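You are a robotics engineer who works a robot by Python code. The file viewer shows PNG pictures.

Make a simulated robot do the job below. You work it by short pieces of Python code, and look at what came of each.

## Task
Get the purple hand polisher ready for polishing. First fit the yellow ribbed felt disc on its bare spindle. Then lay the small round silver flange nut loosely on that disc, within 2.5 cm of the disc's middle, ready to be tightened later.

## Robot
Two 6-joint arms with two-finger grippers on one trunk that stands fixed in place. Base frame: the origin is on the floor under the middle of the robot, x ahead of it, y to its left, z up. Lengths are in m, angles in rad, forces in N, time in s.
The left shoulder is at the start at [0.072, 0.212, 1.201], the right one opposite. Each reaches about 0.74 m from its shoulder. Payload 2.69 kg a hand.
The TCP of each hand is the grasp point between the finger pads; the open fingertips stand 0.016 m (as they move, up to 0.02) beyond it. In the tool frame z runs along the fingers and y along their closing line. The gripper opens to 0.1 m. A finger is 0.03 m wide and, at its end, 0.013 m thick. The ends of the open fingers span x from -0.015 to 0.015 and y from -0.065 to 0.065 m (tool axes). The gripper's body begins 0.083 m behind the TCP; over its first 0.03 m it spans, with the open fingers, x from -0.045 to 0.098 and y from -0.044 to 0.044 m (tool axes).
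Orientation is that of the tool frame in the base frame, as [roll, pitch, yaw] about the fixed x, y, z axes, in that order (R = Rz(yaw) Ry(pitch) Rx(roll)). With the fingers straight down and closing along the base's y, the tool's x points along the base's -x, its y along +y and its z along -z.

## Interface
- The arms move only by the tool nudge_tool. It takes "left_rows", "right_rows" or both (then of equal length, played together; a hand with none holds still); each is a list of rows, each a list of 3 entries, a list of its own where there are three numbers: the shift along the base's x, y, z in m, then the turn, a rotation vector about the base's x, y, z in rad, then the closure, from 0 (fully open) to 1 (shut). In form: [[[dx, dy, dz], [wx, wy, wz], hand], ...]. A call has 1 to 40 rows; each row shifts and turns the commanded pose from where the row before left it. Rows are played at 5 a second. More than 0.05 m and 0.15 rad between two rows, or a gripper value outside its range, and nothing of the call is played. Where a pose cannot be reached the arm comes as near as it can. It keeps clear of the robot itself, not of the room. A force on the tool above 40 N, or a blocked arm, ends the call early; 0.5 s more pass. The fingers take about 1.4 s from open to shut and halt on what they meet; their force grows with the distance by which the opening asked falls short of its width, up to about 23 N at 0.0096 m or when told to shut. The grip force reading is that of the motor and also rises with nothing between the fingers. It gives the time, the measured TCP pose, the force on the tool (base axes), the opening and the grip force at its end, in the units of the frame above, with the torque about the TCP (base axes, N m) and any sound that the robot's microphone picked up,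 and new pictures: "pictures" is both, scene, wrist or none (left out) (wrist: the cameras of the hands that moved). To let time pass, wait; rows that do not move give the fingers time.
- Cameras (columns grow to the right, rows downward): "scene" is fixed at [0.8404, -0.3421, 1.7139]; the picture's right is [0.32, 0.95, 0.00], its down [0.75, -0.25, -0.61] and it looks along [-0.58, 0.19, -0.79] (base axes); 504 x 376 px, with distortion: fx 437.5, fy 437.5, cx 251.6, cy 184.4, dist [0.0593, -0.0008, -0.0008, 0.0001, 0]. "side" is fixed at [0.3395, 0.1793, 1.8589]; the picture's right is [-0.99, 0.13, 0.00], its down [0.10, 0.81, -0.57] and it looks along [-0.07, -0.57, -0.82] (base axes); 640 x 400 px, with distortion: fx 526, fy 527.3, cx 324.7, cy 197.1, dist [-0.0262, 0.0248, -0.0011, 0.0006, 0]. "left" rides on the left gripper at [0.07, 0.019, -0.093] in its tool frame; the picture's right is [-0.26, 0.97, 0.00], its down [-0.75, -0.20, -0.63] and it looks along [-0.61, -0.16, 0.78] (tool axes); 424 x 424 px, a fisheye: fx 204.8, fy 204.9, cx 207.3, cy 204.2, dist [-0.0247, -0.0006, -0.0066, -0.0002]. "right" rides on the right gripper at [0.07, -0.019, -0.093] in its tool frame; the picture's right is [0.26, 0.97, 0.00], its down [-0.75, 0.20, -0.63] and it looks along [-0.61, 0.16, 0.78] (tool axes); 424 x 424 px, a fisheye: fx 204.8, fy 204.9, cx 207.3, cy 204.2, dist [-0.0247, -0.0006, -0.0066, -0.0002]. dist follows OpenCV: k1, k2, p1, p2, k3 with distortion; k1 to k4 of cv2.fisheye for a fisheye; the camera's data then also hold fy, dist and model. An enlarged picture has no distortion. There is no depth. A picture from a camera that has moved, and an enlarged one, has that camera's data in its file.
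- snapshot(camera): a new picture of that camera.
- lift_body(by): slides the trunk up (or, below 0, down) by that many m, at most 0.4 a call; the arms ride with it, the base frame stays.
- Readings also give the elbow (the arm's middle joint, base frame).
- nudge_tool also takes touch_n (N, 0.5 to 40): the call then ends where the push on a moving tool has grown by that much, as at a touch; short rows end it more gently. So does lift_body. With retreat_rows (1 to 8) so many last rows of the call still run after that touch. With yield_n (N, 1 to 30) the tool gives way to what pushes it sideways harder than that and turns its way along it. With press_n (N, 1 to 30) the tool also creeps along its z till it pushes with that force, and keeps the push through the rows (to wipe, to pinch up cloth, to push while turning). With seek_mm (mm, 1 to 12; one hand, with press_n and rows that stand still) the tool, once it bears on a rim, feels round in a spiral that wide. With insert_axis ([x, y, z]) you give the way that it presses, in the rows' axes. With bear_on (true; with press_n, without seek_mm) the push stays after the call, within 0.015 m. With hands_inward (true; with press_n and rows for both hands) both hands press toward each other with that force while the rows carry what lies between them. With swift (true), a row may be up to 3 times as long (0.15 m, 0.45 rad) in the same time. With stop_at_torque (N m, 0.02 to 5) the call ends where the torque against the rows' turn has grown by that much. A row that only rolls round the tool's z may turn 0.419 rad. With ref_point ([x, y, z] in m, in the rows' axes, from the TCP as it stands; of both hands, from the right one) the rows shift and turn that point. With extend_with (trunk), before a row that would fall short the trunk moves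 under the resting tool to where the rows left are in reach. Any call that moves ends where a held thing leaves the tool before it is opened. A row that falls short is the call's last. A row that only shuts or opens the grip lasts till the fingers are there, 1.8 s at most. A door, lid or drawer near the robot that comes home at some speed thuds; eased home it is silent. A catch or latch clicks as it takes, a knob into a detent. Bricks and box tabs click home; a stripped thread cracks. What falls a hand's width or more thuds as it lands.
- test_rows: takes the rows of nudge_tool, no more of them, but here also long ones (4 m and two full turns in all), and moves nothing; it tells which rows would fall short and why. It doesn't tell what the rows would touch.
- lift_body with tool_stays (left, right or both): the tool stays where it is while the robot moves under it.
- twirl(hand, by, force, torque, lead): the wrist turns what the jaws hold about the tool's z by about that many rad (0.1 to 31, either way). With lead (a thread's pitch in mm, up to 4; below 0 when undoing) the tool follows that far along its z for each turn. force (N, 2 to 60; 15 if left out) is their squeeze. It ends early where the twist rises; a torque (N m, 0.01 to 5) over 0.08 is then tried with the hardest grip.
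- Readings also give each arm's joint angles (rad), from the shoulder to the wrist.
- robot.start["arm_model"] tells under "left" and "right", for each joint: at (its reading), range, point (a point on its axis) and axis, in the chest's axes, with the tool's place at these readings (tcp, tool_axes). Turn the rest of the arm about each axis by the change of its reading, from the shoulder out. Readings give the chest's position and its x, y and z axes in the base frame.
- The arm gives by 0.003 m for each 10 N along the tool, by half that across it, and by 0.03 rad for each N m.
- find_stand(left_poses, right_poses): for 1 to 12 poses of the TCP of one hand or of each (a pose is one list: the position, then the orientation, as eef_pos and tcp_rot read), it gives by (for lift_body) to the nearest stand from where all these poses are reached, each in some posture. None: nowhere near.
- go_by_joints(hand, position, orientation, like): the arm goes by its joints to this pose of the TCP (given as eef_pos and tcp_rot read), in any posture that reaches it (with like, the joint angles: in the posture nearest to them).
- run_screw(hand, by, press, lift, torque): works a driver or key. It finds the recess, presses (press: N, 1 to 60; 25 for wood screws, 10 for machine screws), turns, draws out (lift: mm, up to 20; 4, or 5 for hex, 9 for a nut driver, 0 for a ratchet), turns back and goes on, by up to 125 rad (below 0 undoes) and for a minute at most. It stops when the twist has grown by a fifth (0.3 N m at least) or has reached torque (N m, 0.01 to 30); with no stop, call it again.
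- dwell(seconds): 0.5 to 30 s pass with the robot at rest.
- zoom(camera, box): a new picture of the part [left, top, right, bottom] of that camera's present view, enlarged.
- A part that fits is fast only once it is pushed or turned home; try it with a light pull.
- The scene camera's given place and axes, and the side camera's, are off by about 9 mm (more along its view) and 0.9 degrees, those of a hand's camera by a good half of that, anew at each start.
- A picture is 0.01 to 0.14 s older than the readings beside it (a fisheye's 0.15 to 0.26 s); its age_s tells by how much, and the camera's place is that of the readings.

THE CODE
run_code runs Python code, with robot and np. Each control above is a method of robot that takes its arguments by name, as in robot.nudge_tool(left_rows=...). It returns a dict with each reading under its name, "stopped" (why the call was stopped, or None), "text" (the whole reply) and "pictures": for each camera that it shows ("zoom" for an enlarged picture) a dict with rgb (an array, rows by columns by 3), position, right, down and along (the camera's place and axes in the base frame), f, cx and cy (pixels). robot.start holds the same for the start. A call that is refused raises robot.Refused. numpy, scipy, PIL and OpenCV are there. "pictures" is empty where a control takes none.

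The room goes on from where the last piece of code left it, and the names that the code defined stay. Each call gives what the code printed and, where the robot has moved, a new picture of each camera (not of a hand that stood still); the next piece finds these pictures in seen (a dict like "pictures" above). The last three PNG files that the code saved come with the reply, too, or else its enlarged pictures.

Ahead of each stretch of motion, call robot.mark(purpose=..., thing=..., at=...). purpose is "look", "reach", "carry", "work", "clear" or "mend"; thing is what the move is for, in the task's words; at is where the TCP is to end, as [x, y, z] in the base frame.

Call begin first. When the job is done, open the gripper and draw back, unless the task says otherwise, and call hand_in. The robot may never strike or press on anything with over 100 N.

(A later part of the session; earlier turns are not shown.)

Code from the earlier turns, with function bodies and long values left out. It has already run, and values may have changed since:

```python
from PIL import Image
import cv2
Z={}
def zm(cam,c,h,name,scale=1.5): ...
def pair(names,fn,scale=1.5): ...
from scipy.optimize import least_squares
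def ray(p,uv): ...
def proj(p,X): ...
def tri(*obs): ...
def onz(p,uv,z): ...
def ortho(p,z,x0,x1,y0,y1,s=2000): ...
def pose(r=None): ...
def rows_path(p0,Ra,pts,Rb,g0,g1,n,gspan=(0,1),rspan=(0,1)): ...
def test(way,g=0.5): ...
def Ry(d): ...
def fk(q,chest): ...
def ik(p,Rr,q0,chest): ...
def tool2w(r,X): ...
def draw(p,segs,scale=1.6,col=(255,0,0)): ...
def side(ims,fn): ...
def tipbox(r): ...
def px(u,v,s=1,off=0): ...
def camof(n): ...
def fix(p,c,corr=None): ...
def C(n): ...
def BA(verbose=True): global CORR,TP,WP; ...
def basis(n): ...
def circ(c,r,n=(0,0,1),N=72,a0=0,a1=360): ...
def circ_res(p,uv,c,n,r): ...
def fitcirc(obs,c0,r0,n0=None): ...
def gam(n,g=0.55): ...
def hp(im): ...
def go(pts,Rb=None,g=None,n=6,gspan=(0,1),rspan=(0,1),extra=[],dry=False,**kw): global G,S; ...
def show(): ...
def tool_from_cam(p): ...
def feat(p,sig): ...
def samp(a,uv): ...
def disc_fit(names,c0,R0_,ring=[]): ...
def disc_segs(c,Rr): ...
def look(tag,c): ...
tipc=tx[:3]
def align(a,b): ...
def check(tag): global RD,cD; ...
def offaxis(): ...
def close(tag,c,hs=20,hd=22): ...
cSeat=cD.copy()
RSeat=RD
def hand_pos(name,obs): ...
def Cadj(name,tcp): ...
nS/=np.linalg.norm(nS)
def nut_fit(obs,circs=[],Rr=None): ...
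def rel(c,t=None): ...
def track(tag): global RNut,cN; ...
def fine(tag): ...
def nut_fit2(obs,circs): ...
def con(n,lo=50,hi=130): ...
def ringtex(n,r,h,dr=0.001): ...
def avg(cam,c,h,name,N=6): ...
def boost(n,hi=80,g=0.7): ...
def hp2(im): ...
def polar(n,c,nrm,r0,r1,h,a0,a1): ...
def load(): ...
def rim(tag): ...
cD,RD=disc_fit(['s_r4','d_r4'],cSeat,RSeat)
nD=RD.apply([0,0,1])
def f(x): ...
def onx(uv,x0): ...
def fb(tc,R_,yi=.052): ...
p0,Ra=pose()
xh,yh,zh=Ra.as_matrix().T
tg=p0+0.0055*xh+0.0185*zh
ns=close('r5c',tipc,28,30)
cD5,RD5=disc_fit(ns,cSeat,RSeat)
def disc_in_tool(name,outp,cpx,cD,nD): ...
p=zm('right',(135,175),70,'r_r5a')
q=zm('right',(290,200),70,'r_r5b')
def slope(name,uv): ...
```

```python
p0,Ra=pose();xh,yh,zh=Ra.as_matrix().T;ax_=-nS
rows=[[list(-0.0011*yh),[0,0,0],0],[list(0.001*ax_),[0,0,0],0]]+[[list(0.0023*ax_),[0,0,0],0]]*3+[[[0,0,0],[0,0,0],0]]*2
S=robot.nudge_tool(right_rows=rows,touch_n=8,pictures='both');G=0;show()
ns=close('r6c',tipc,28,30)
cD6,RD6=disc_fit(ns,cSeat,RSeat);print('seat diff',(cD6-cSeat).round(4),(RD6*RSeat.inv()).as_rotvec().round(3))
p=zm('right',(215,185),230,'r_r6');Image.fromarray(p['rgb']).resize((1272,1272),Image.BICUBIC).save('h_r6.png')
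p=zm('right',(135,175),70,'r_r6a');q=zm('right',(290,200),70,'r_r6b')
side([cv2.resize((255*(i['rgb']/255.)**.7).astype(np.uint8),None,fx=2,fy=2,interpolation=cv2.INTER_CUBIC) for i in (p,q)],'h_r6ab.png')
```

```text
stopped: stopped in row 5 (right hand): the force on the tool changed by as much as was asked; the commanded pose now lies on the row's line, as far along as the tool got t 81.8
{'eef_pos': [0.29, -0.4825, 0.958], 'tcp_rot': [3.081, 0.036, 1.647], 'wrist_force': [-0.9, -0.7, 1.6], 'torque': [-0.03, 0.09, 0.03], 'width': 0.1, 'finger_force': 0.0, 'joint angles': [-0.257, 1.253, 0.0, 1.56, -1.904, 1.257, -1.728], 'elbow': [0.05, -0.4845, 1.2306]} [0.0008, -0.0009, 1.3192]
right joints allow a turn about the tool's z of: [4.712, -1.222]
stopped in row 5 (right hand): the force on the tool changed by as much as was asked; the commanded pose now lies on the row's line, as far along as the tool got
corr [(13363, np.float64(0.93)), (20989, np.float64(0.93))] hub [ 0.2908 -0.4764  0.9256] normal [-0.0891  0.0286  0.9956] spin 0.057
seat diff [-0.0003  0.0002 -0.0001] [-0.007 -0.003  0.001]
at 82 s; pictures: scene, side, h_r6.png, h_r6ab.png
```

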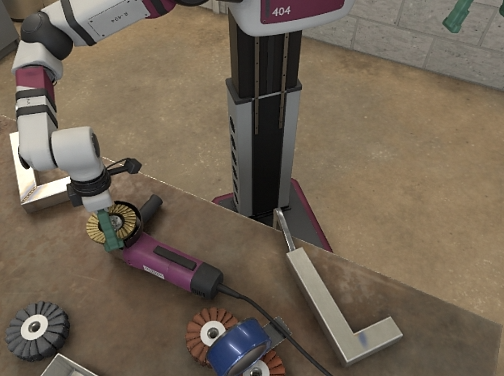

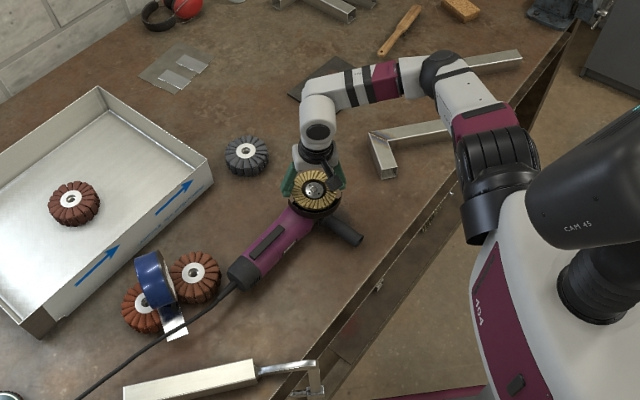

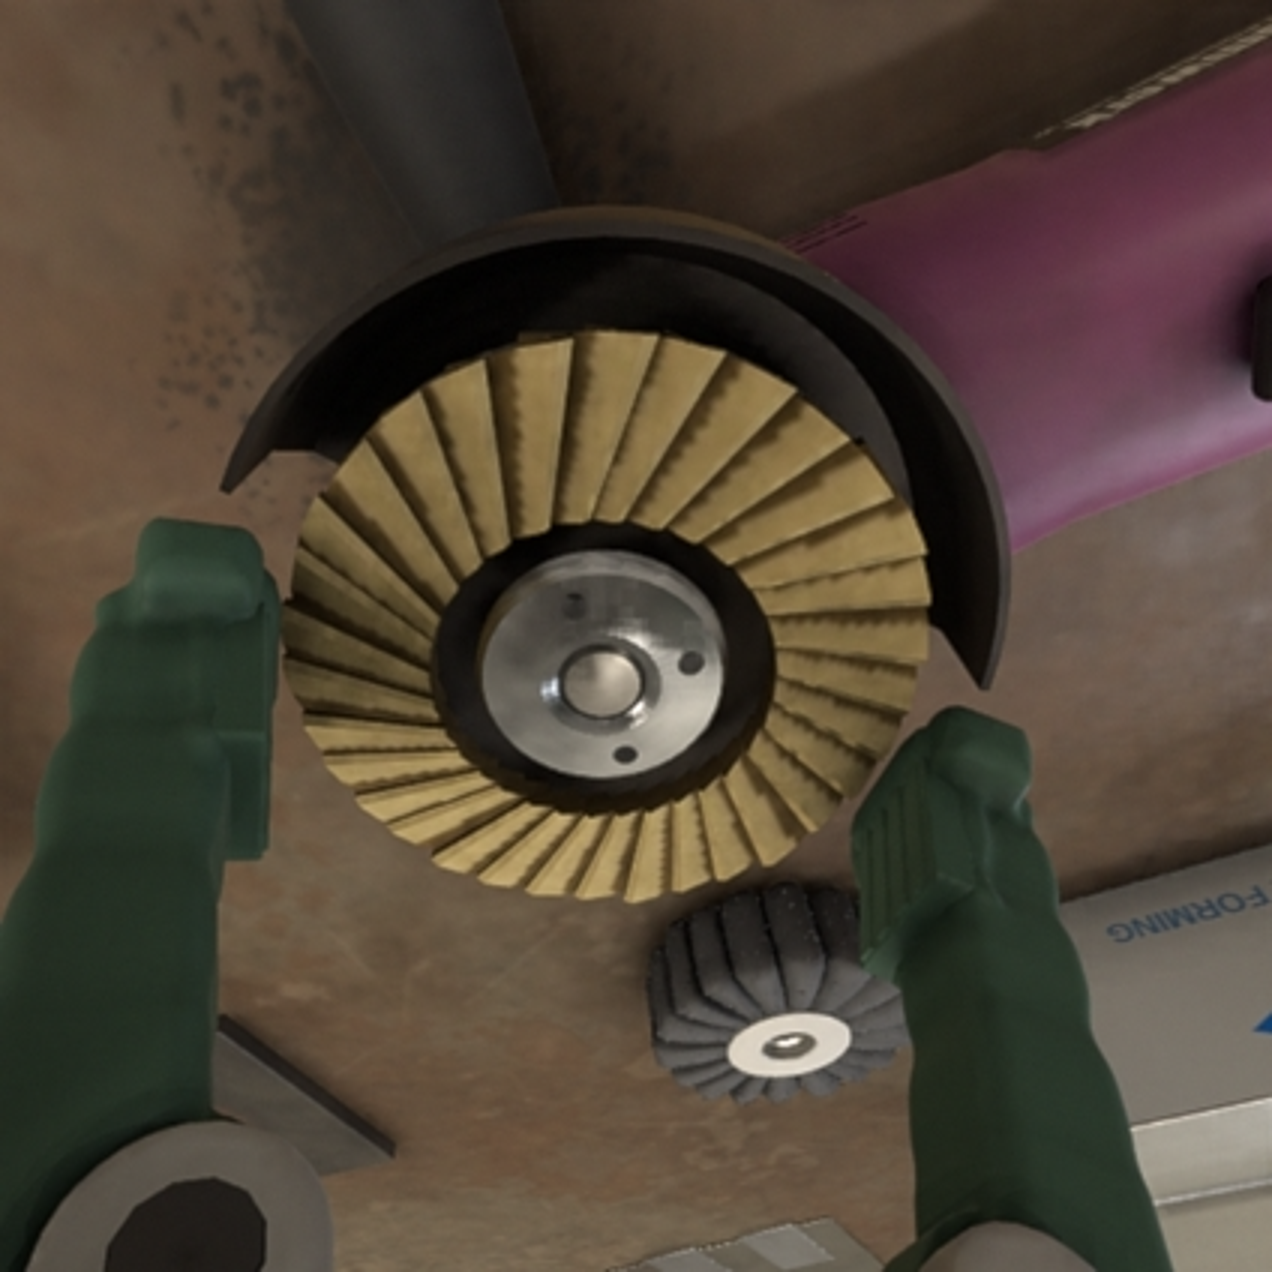

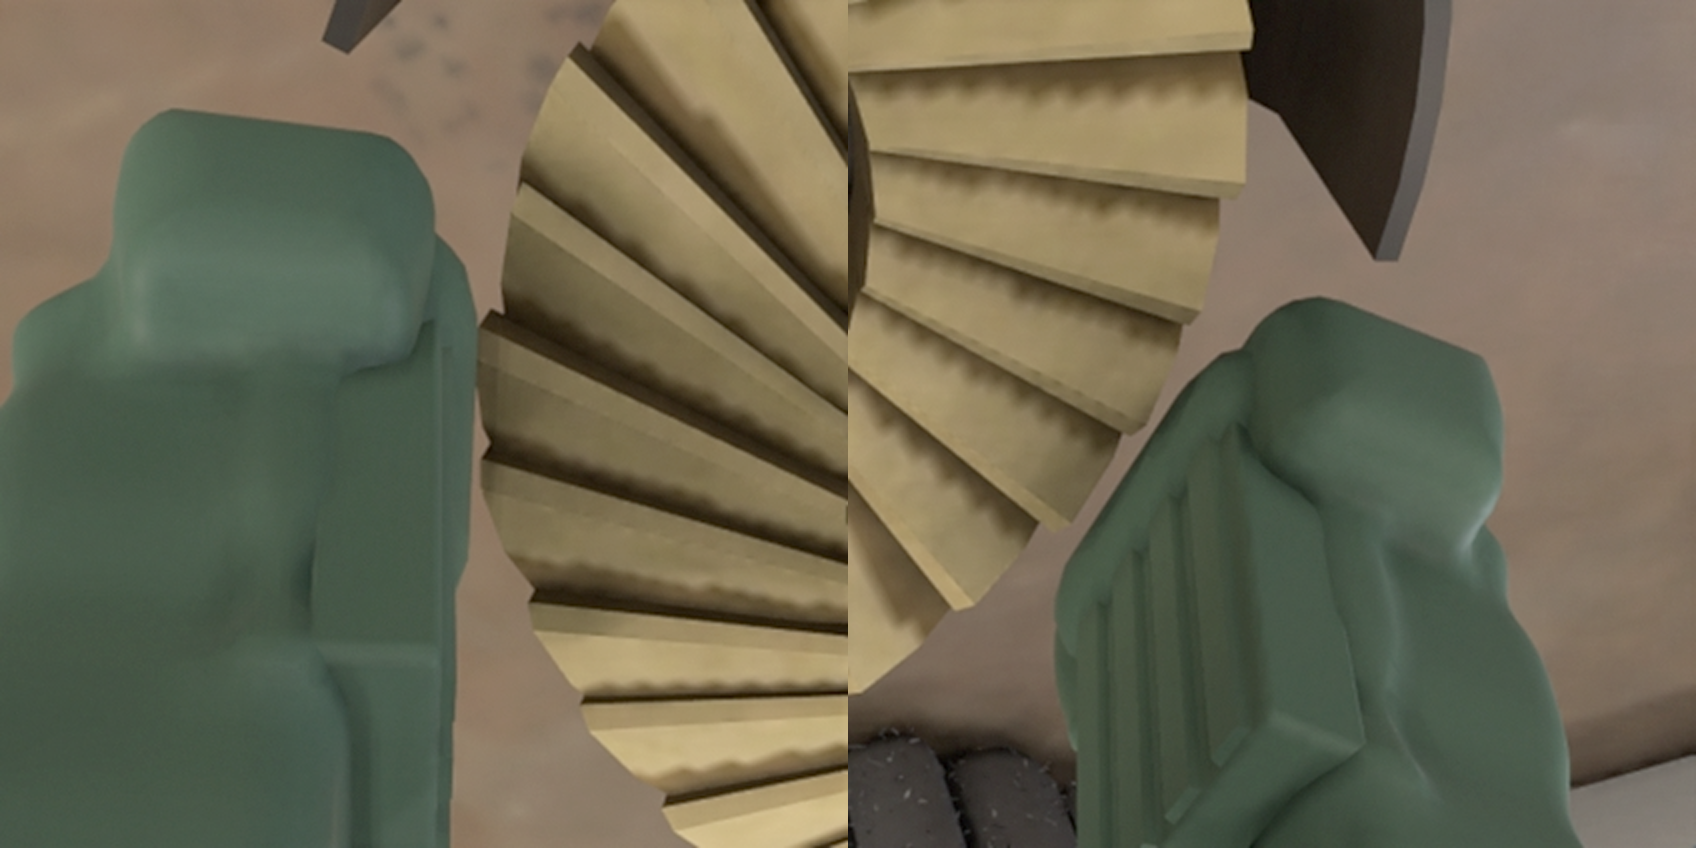

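```python
p0,Ra=pose();xh,yh,zh=Ra.as_matrix().T;ax_=-nS
ex=xh-(xh@nS)*nS;ex/=np.linalg.norm(ex);ey=np.cross(ax_,ex)
print(ex,ey,yh)
st=[-0.004*ex-0.0012*ax_-0.0003*ey,-0.009*ex,-0.008*ex+0.001*ax_,-0.001*ex+0.004*ax_,0.0035*ax_]
rows=[[list(d),[0,0,0],0] for d in st]+[[[0,0,0],[0,0,0],0]]
S=robot.nudge_tool(right_rows=rows,touch_n=4,pictures='both');G=0;show()
p=zm('right',(215,175),230,'r_r7');Image.fromarray(p['rgb']).resize((1272,1272),Image.BICUBIC).save('h_r7.png')
for cam,h in (('scene',54),('side',60)):
    uv=proj(fix(robot.start['pictures'][cam],cam),tipc)[0];zm(cam,uv,h,{'scene':'s_','side':'d_'}[cam]+'r7')
side([draw(gam(k,.7),[circ(cD+nD*0.0145,0.0497,nD)],1.7) for k in ['s_r7','d_r7']],'r7.png')
```

```text
[-0.0768  0.9967 -0.0274] [0.9935 0.0788 0.0818] [0.9951 0.0782 0.0605]
stopped: None t 83.7
{'eef_pos': [0.2914, -0.5033, 0.9507], 'tcp_rot': [3.078, 0.036, 1.645], 'wrist_force': [0.5, -0.4, 0.7], 'torque': [0.04, 0.02, -0.01], 'width': 0.1, 'finger_force': 0.0, 'joint angles': [-0.243, 1.241, 0.0, 1.452, -1.883, 1.232, -1.831], 'elbow': [0.0522, -0.4847, 1.2275]} [-0.0002, 0.0002, 1.3199]
right joints allow a turn about the tool's z of: [4.712, -1.047]
at 84 s; pictures: scene, right, side, h_r7.png, r7.png
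```

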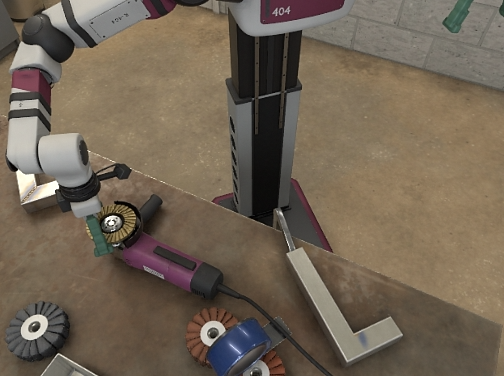

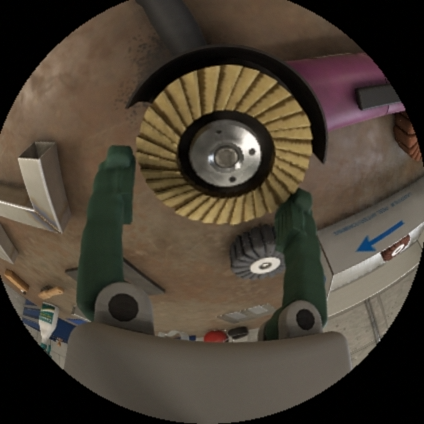

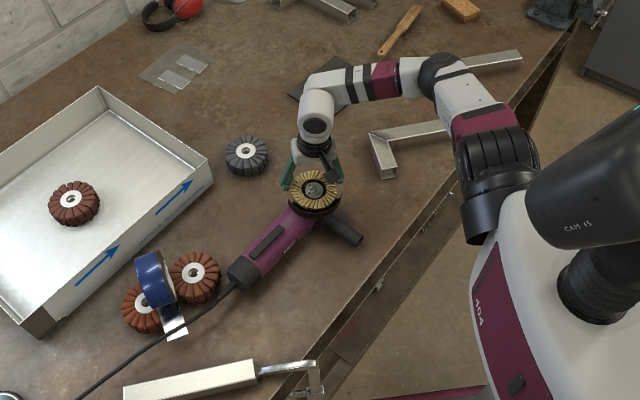

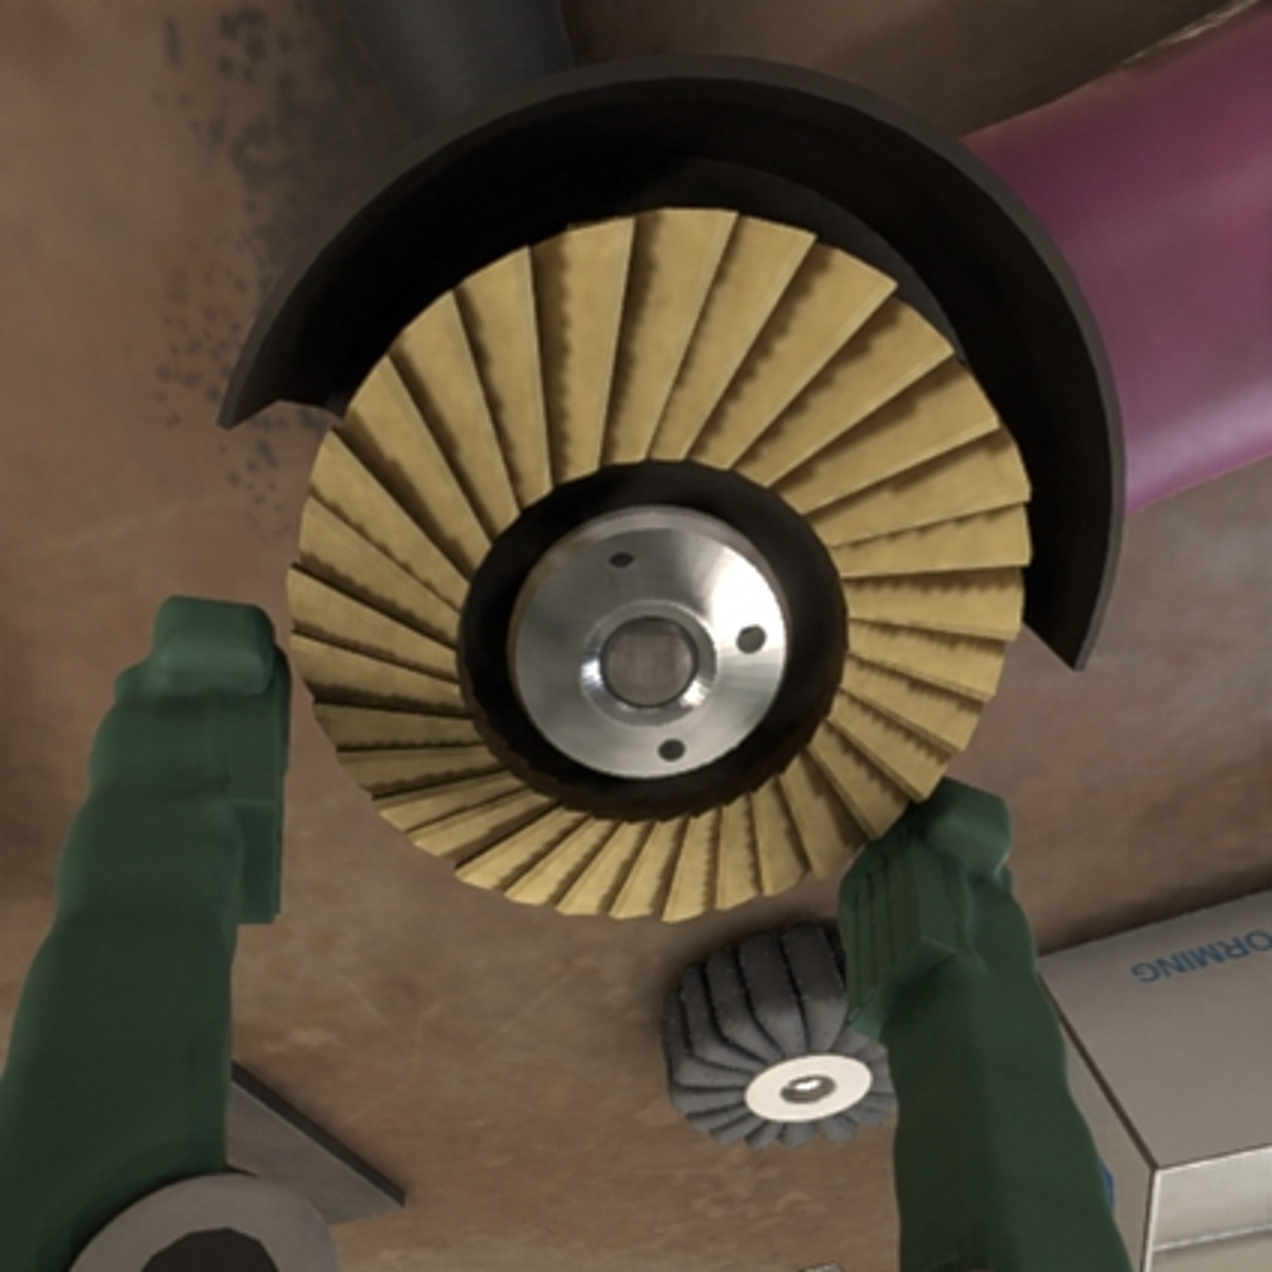

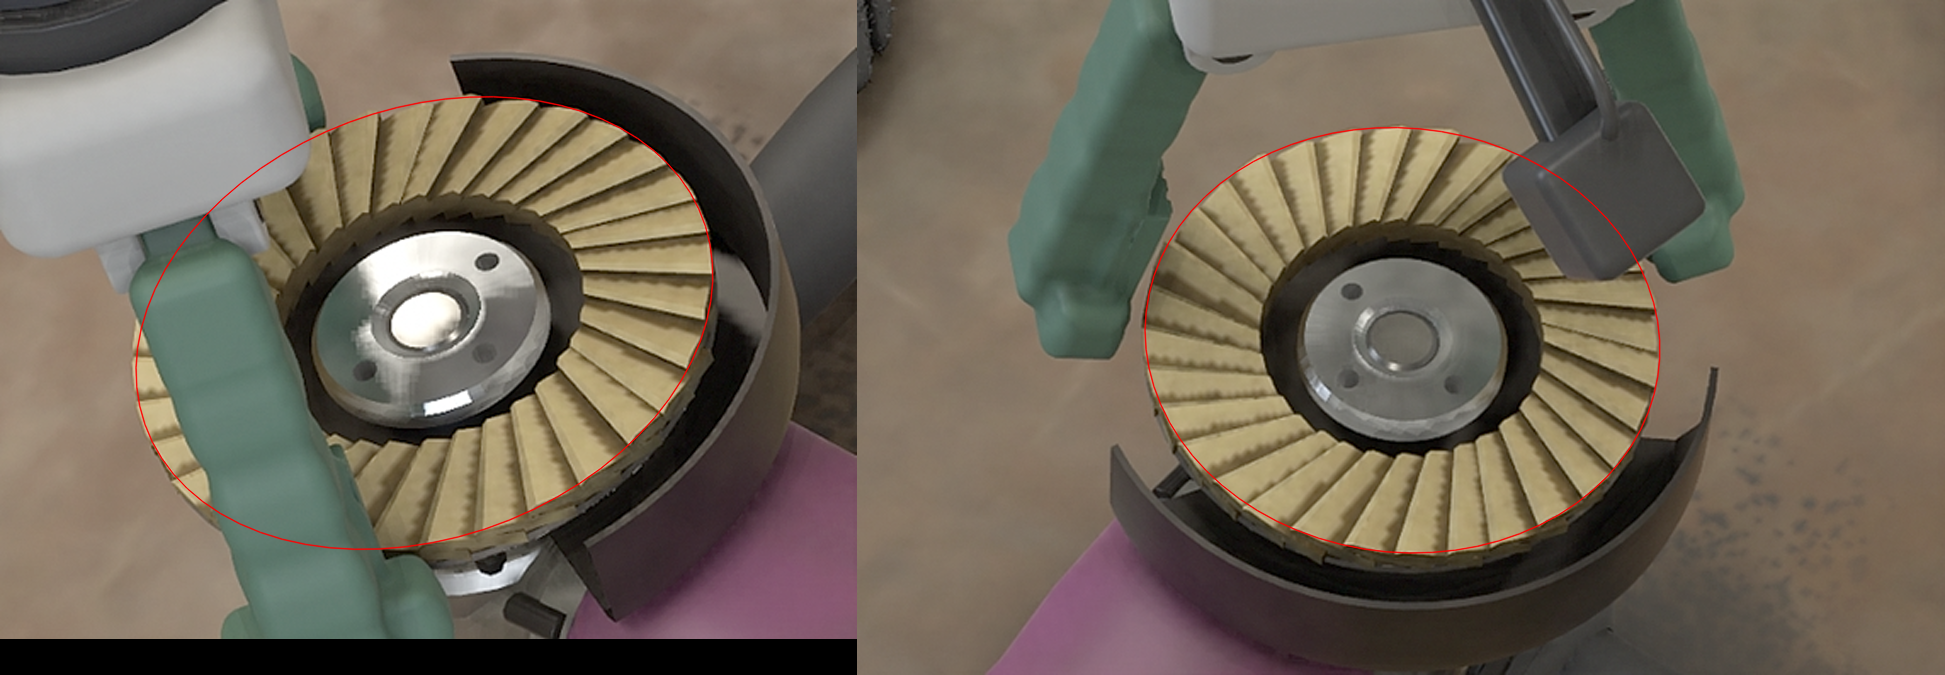

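```python
tc,R_=disc_in_tool('r_r7',[(291,565),(292,634),(314,703),(333,428),(454,290),(528,245),(738,211),(815,234),(895,284),(1000,427),(1030,492),(1020,637),(965,750),(873,840),(765,895),(665,921),(558,912),(456,875),(376,808)],(650,663),cD,nD)
st=[0.003*ex]+[0.004*ex]*4+[0.002*ex]
rows=[[list(d),[0,0,0],0] for d in st]+[[[0,0,0],[0,0,0],0]]*2
S=robot.nudge_tool(right_rows=rows,touch_n=4,pictures='both');G=0;show()
p=zm('right',(215,185),230,'r_r8');Image.fromarray(p['rgb']).resize((1272,1272),Image.BICUBIC).save('h_r8.png')
for cam,h in (('scene',54),('side',60)):
    uv=proj(fix(robot.start['pictures'][cam],cam),tipc)[0];zm(cam,uv,h,{'scene':'s_','side':'d_'}[cam]+'r8')
side([draw(gam(k,.7),[circ(cD+nD*0.0145,0.0497,nD)],1.7) for k in ['s_r8','d_r8']],'r8.png')
```

```text
res [ 0.   0.3 -0.3 -0.4 -0.5 -0.2  0.4  0.2 -0.2 -0.6  0.6  0.5  0.2 -0.5 -1.   0.4  0.2  0.7  0.1 -0.   0.4] tcp [ 0.292  -0.5039  0.9498] disc top centre in tool [ 0.028  -0.0007  0.0089] normal [-0.006 -0.023 -1.   ]
stopped: stopped in row 5 (right hand): the force on the tool changed by as much as was asked; the commanded pose now lies on the row's line, as far along as the tool got t 85.2
{'eef_pos': [0.2909, -0.4939, 0.9508], 'tcp_rot': [3.08, 0.036, 1.647], 'wrist_force': [0.3, -0.3, 0.3], 'torque': [-0.02, 0.06, 0.01], 'width': 0.1, 'finger_force': 0.0, 'joint angles': [-0.248, 1.239, 0.0, 1.494, -1.899, 1.241, -1.792], 'elbow': [0.0502, -0.4848, 1.2241]} [-0.0001, -0.0, 1.3199]
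right joints allow a turn about the tool's z of: [4.712, -1.222]
stopped in row 5 (right hand): the force on the tool changed by as much as was asked; the commanded pose now lies on the row's line, as far along as the tool got
at 85 s; pictures: scene, right, side, h_r8.png, r8.png
```

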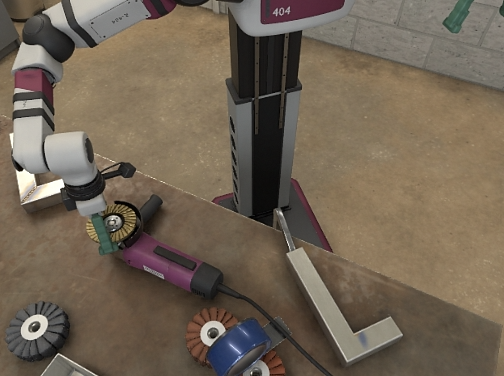

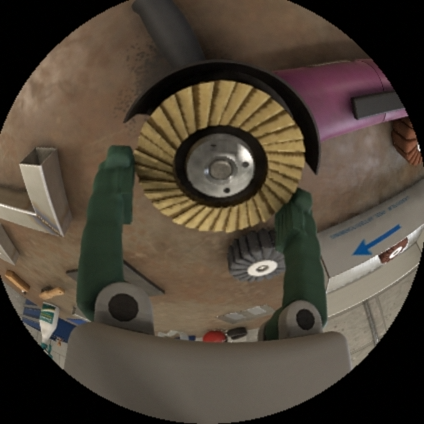

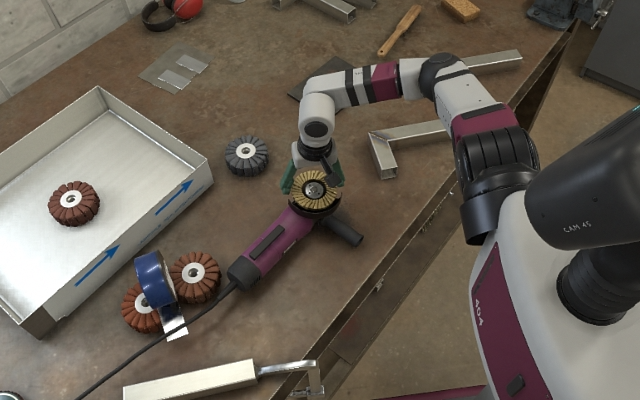

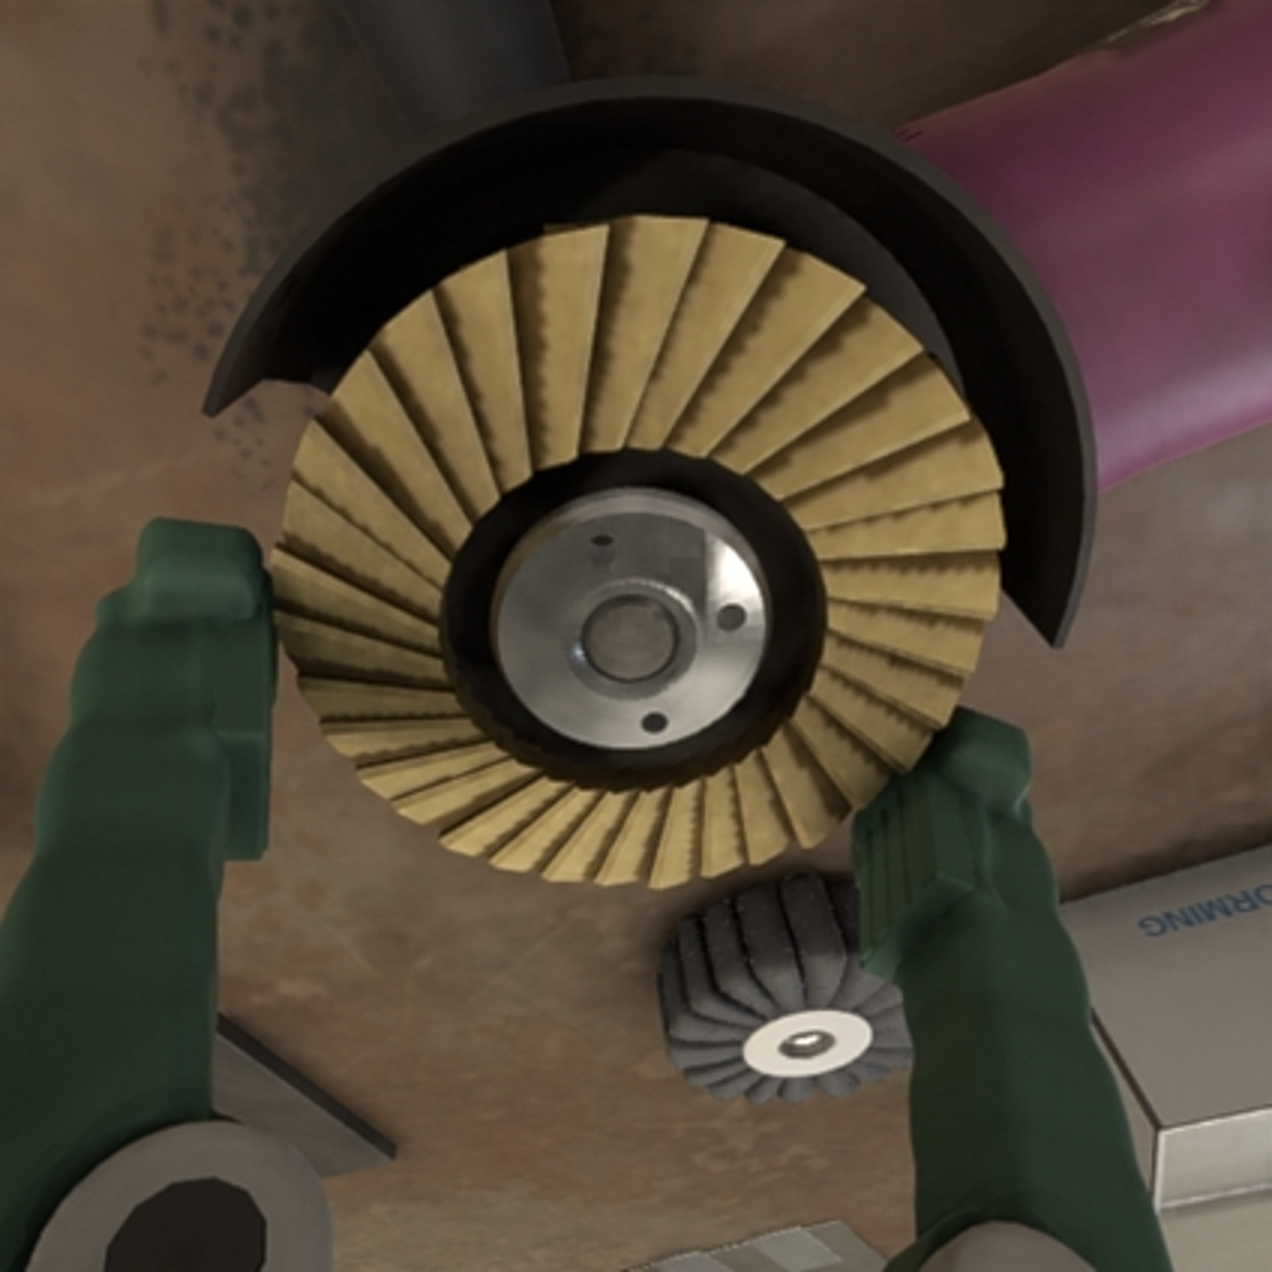

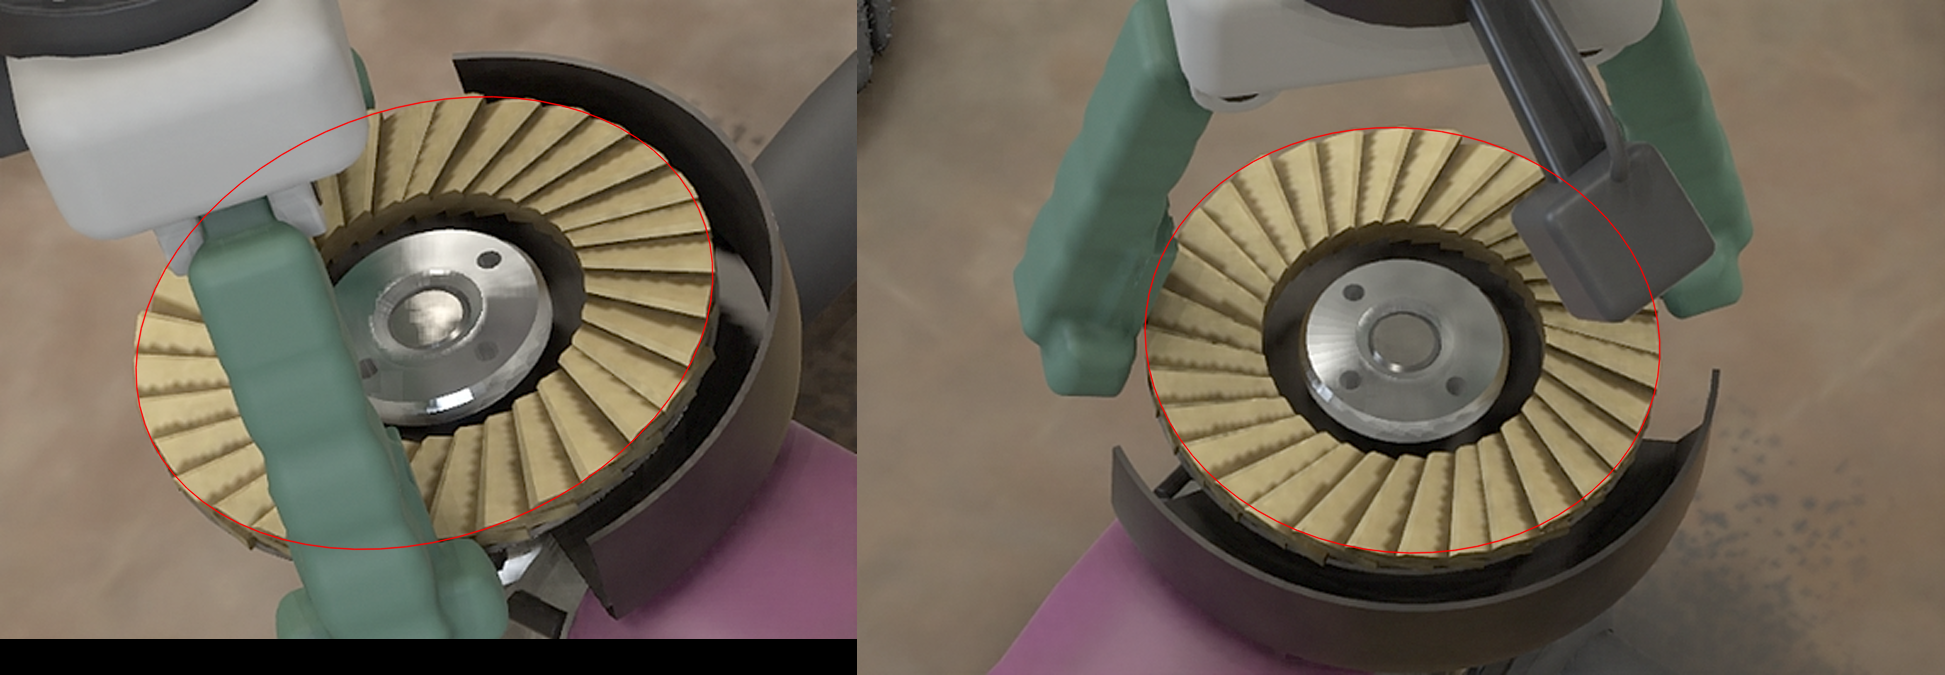

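```python
S=robot.nudge_tool(right_rows=[[[0,0,0],[0,0,0],0.08],[[0,0,0],[0,0,0],0.16],[[0,0,0],[0,0,0],0.16],[[0,0,0],[0,0,0],0.16]],pictures='both');G=0.16;show()
ns=close('r9c',tipc,28,30)
cD9,RD9=disc_fit(ns,cSeat,RSeat);print('seat diff',(cD9-cSeat).round(4),(RD9*RSeat.inv()).as_rotvec().round(3))
p=zm('right',(215,185),230,'r_r9');Image.fromarray(p['rgb']).resize((1272,1272),Image.BICUBIC).save('h_r9.png')
pA,RA=pose();hub_t=RA.inv().apply(cD9-pA);RD_t=RA.inv()*RD9;print('hub in tool',hub_t)
side([draw(gam(k,.7),disc_segs(cD9,RD9),1.7) for k in ns],'r9.png')
```

```text
stopped: None t 86.5
{'eef_pos': [0.2911, -0.4941, 0.9507], 'tcp_rot': [3.079, 0.034, 1.645], 'wrist_force': [0.1, -0.8, 0.2], 'mean force': [0.06, -0.44, 0.51], 'torque': [0.02, 0.04, -0.01], 'width': 0.1, 'finger_force': 21.8, 'joint angles': [-0.244, 1.237, 0.0, 1.489, -1.899, 1.244, -1.794], 'elbow': [0.0477, -0.4869, 1.2275]} [-0.0001, 0.0001, 1.3199]
right joints allow a turn about the tool's z of: [4.712, -1.222]
corr [(11538, np.float64(0.92)), (22045, np.float64(0.92))] hub [ 0.2909 -0.4766  0.9253] normal [-0.0861  0.0221  0.996 ] spin 0.057
seat diff [-0.0002  0.     -0.0004] [-0.    -0.     0.002]
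hub in tool [ 0.0183 -0.0004  0.0248]
at 87 s; pictures: scene, side, h_r9.png, r9.png
```

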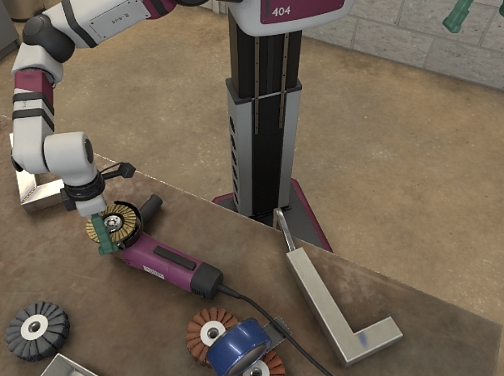

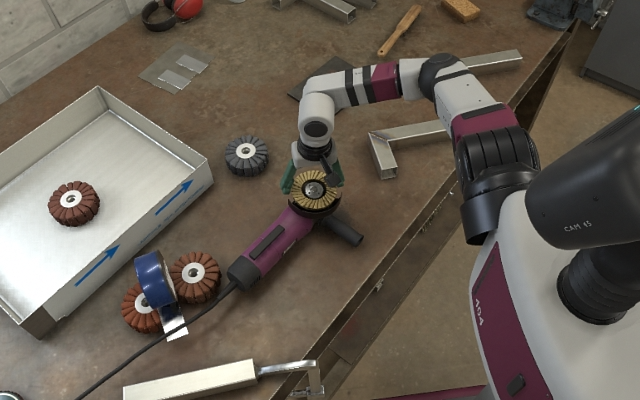

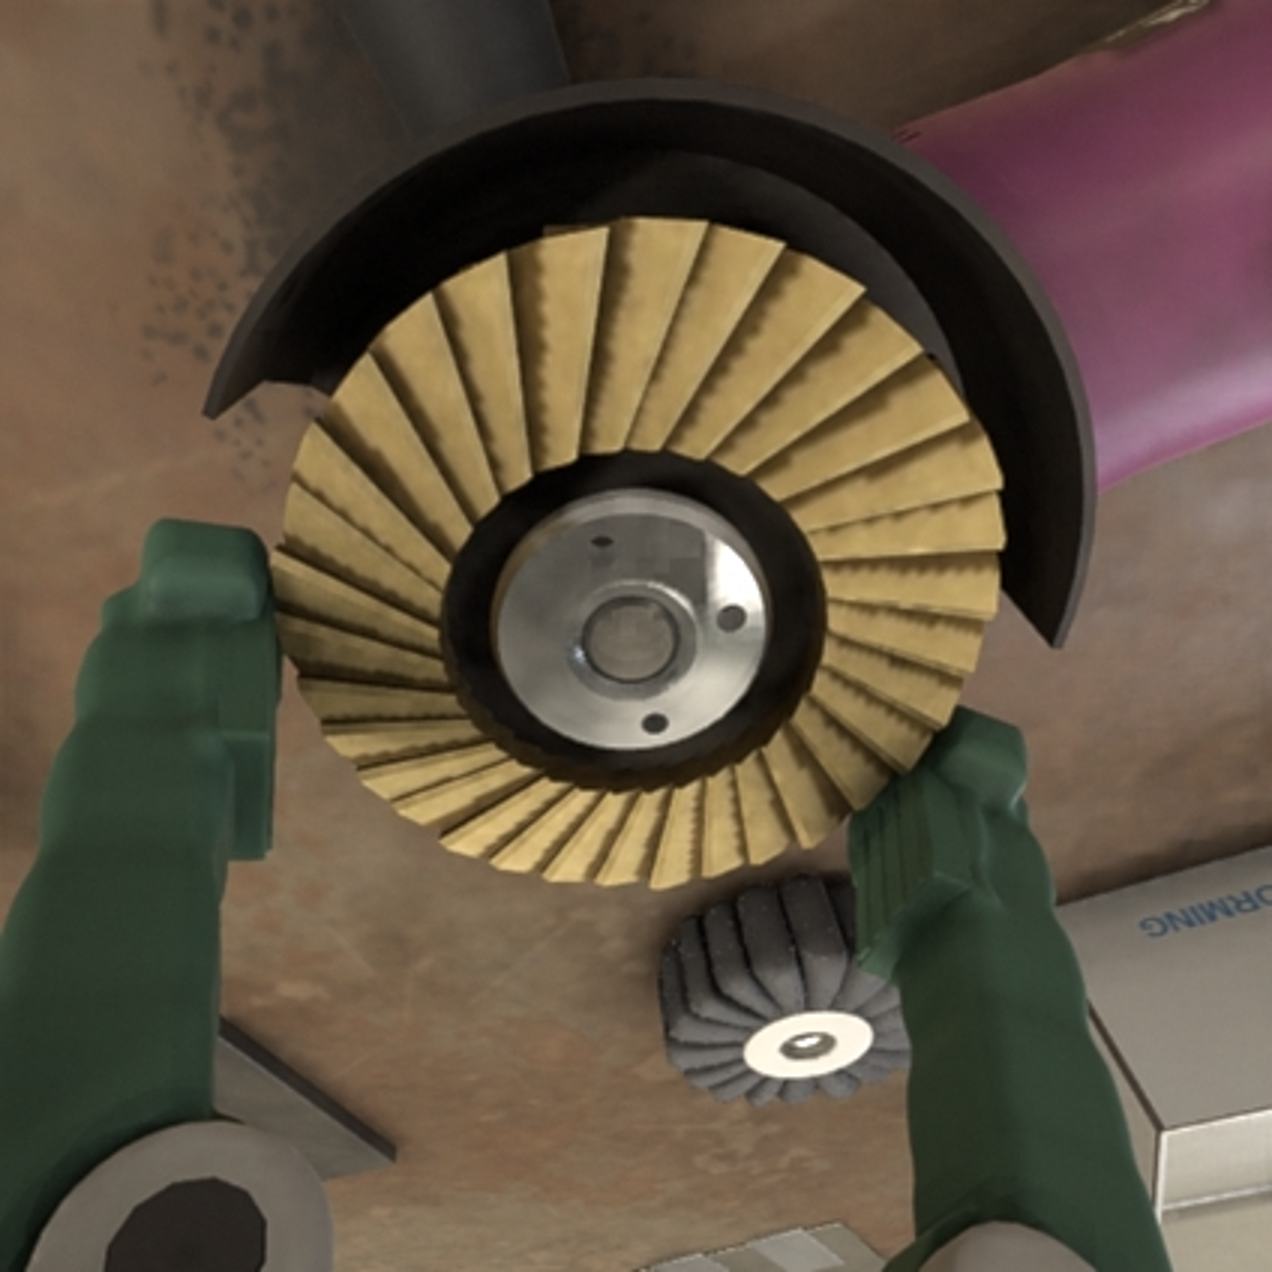

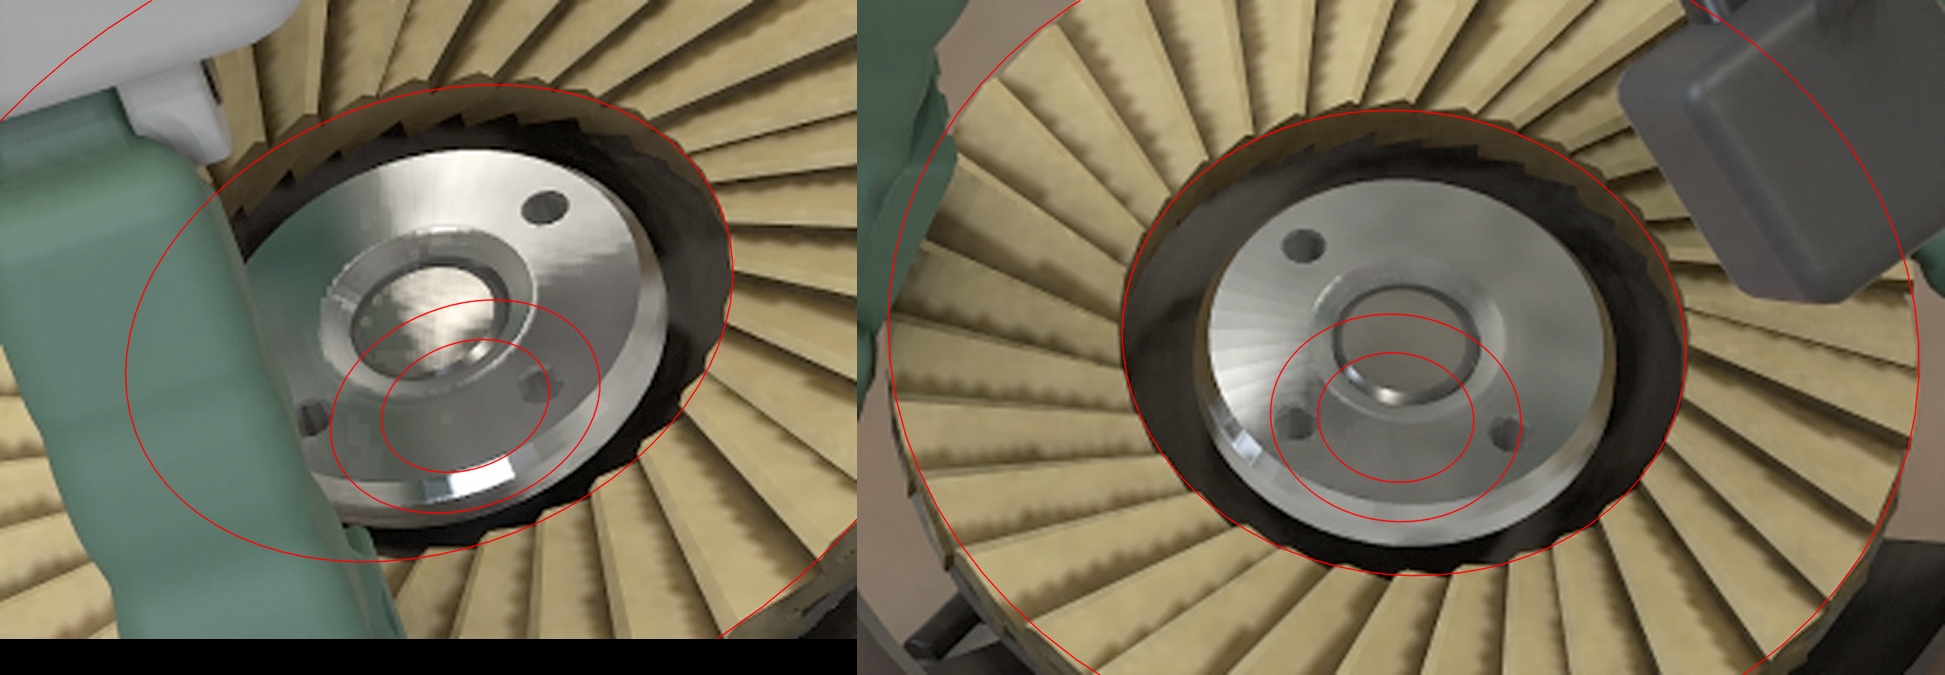

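```python
robot.mark(purpose='mend',thing='yellow felt disc with the silver flange nut',at=list((pA+0.05*nS).round(4)))
pGrip,RGrip=pose()
rows=[[list(d*nS),[0,0,0],G] for d in (0.002,0.003,0.003,0.003,0.002)]+[[[0,0,0],[0,0,0],G]]*2
S=robot.nudge_tool(right_rows=rows,touch_n=7,pictures='both');show()
p_,Rr=pose();c=p_+Rr.apply(hub_t)
ns=close('r10c',c+0.013*nS,28,30)
cD10,RD10=disc_fit(ns,c,Rr*RD_t);print('seat diff',(cD10-cSeat).round(4),(RD10*RSeat.inv()).as_rotvec().round(3),'in tool',Rr.inv().apply(cD10-p_).round(4),(Rr.inv()*RD10).apply([0,0,1]).round(3),RD_t.apply([0,0,1]).round(3))
p=zm('right',(215,185),230,'r_r10');Image.fromarray(p['rgb']).resize((1272,1272),Image.BICUBIC).save('h_r10.png')
side([draw(gam(k,.7),disc_segs(cD10,RD10)[:2],1.7) for k in ns],'r10.png')
```

```text
stopped: None t 88.2
{'eef_pos': [0.2893, -0.4943, 0.9626], 'tcp_rot': [3.079, 0.037, 1.647], 'wrist_force': [0.8, 0.3, -1.8], 'mean force': [0.51, -0.14, -1.36], 'torque': [-0.06, 0.0, -0.05], 'width': 0.1, 'finger_force': 21.7, 'joint angles': [-0.269, 1.286, 0.0, 1.52, -1.855, 1.234, -1.773], 'elbow': [0.0505, -0.4893, 1.2397]} [0.0002, -0.0001, 1.3199]
right joints allow a turn about the tool's z of: [4.712, -1.222]
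heard: pop
corr [(12035, np.float64(0.9)), (22404, np.float64(0.92))] hub [ 0.2892 -0.4768  0.9375] normal [-0.085   0.0244  0.9961] spin 0.057
seat diff [-0.0019 -0.0002  0.0118] [-0.002  0.001  0.002] in tool [ 0.0184 -0.0003  0.0245] [-0.006 -0.02  -1.   ] [-0.005 -0.022 -1.   ]
at 88 s; pictures: scene, right, side, h_r10.png, r10.png
```

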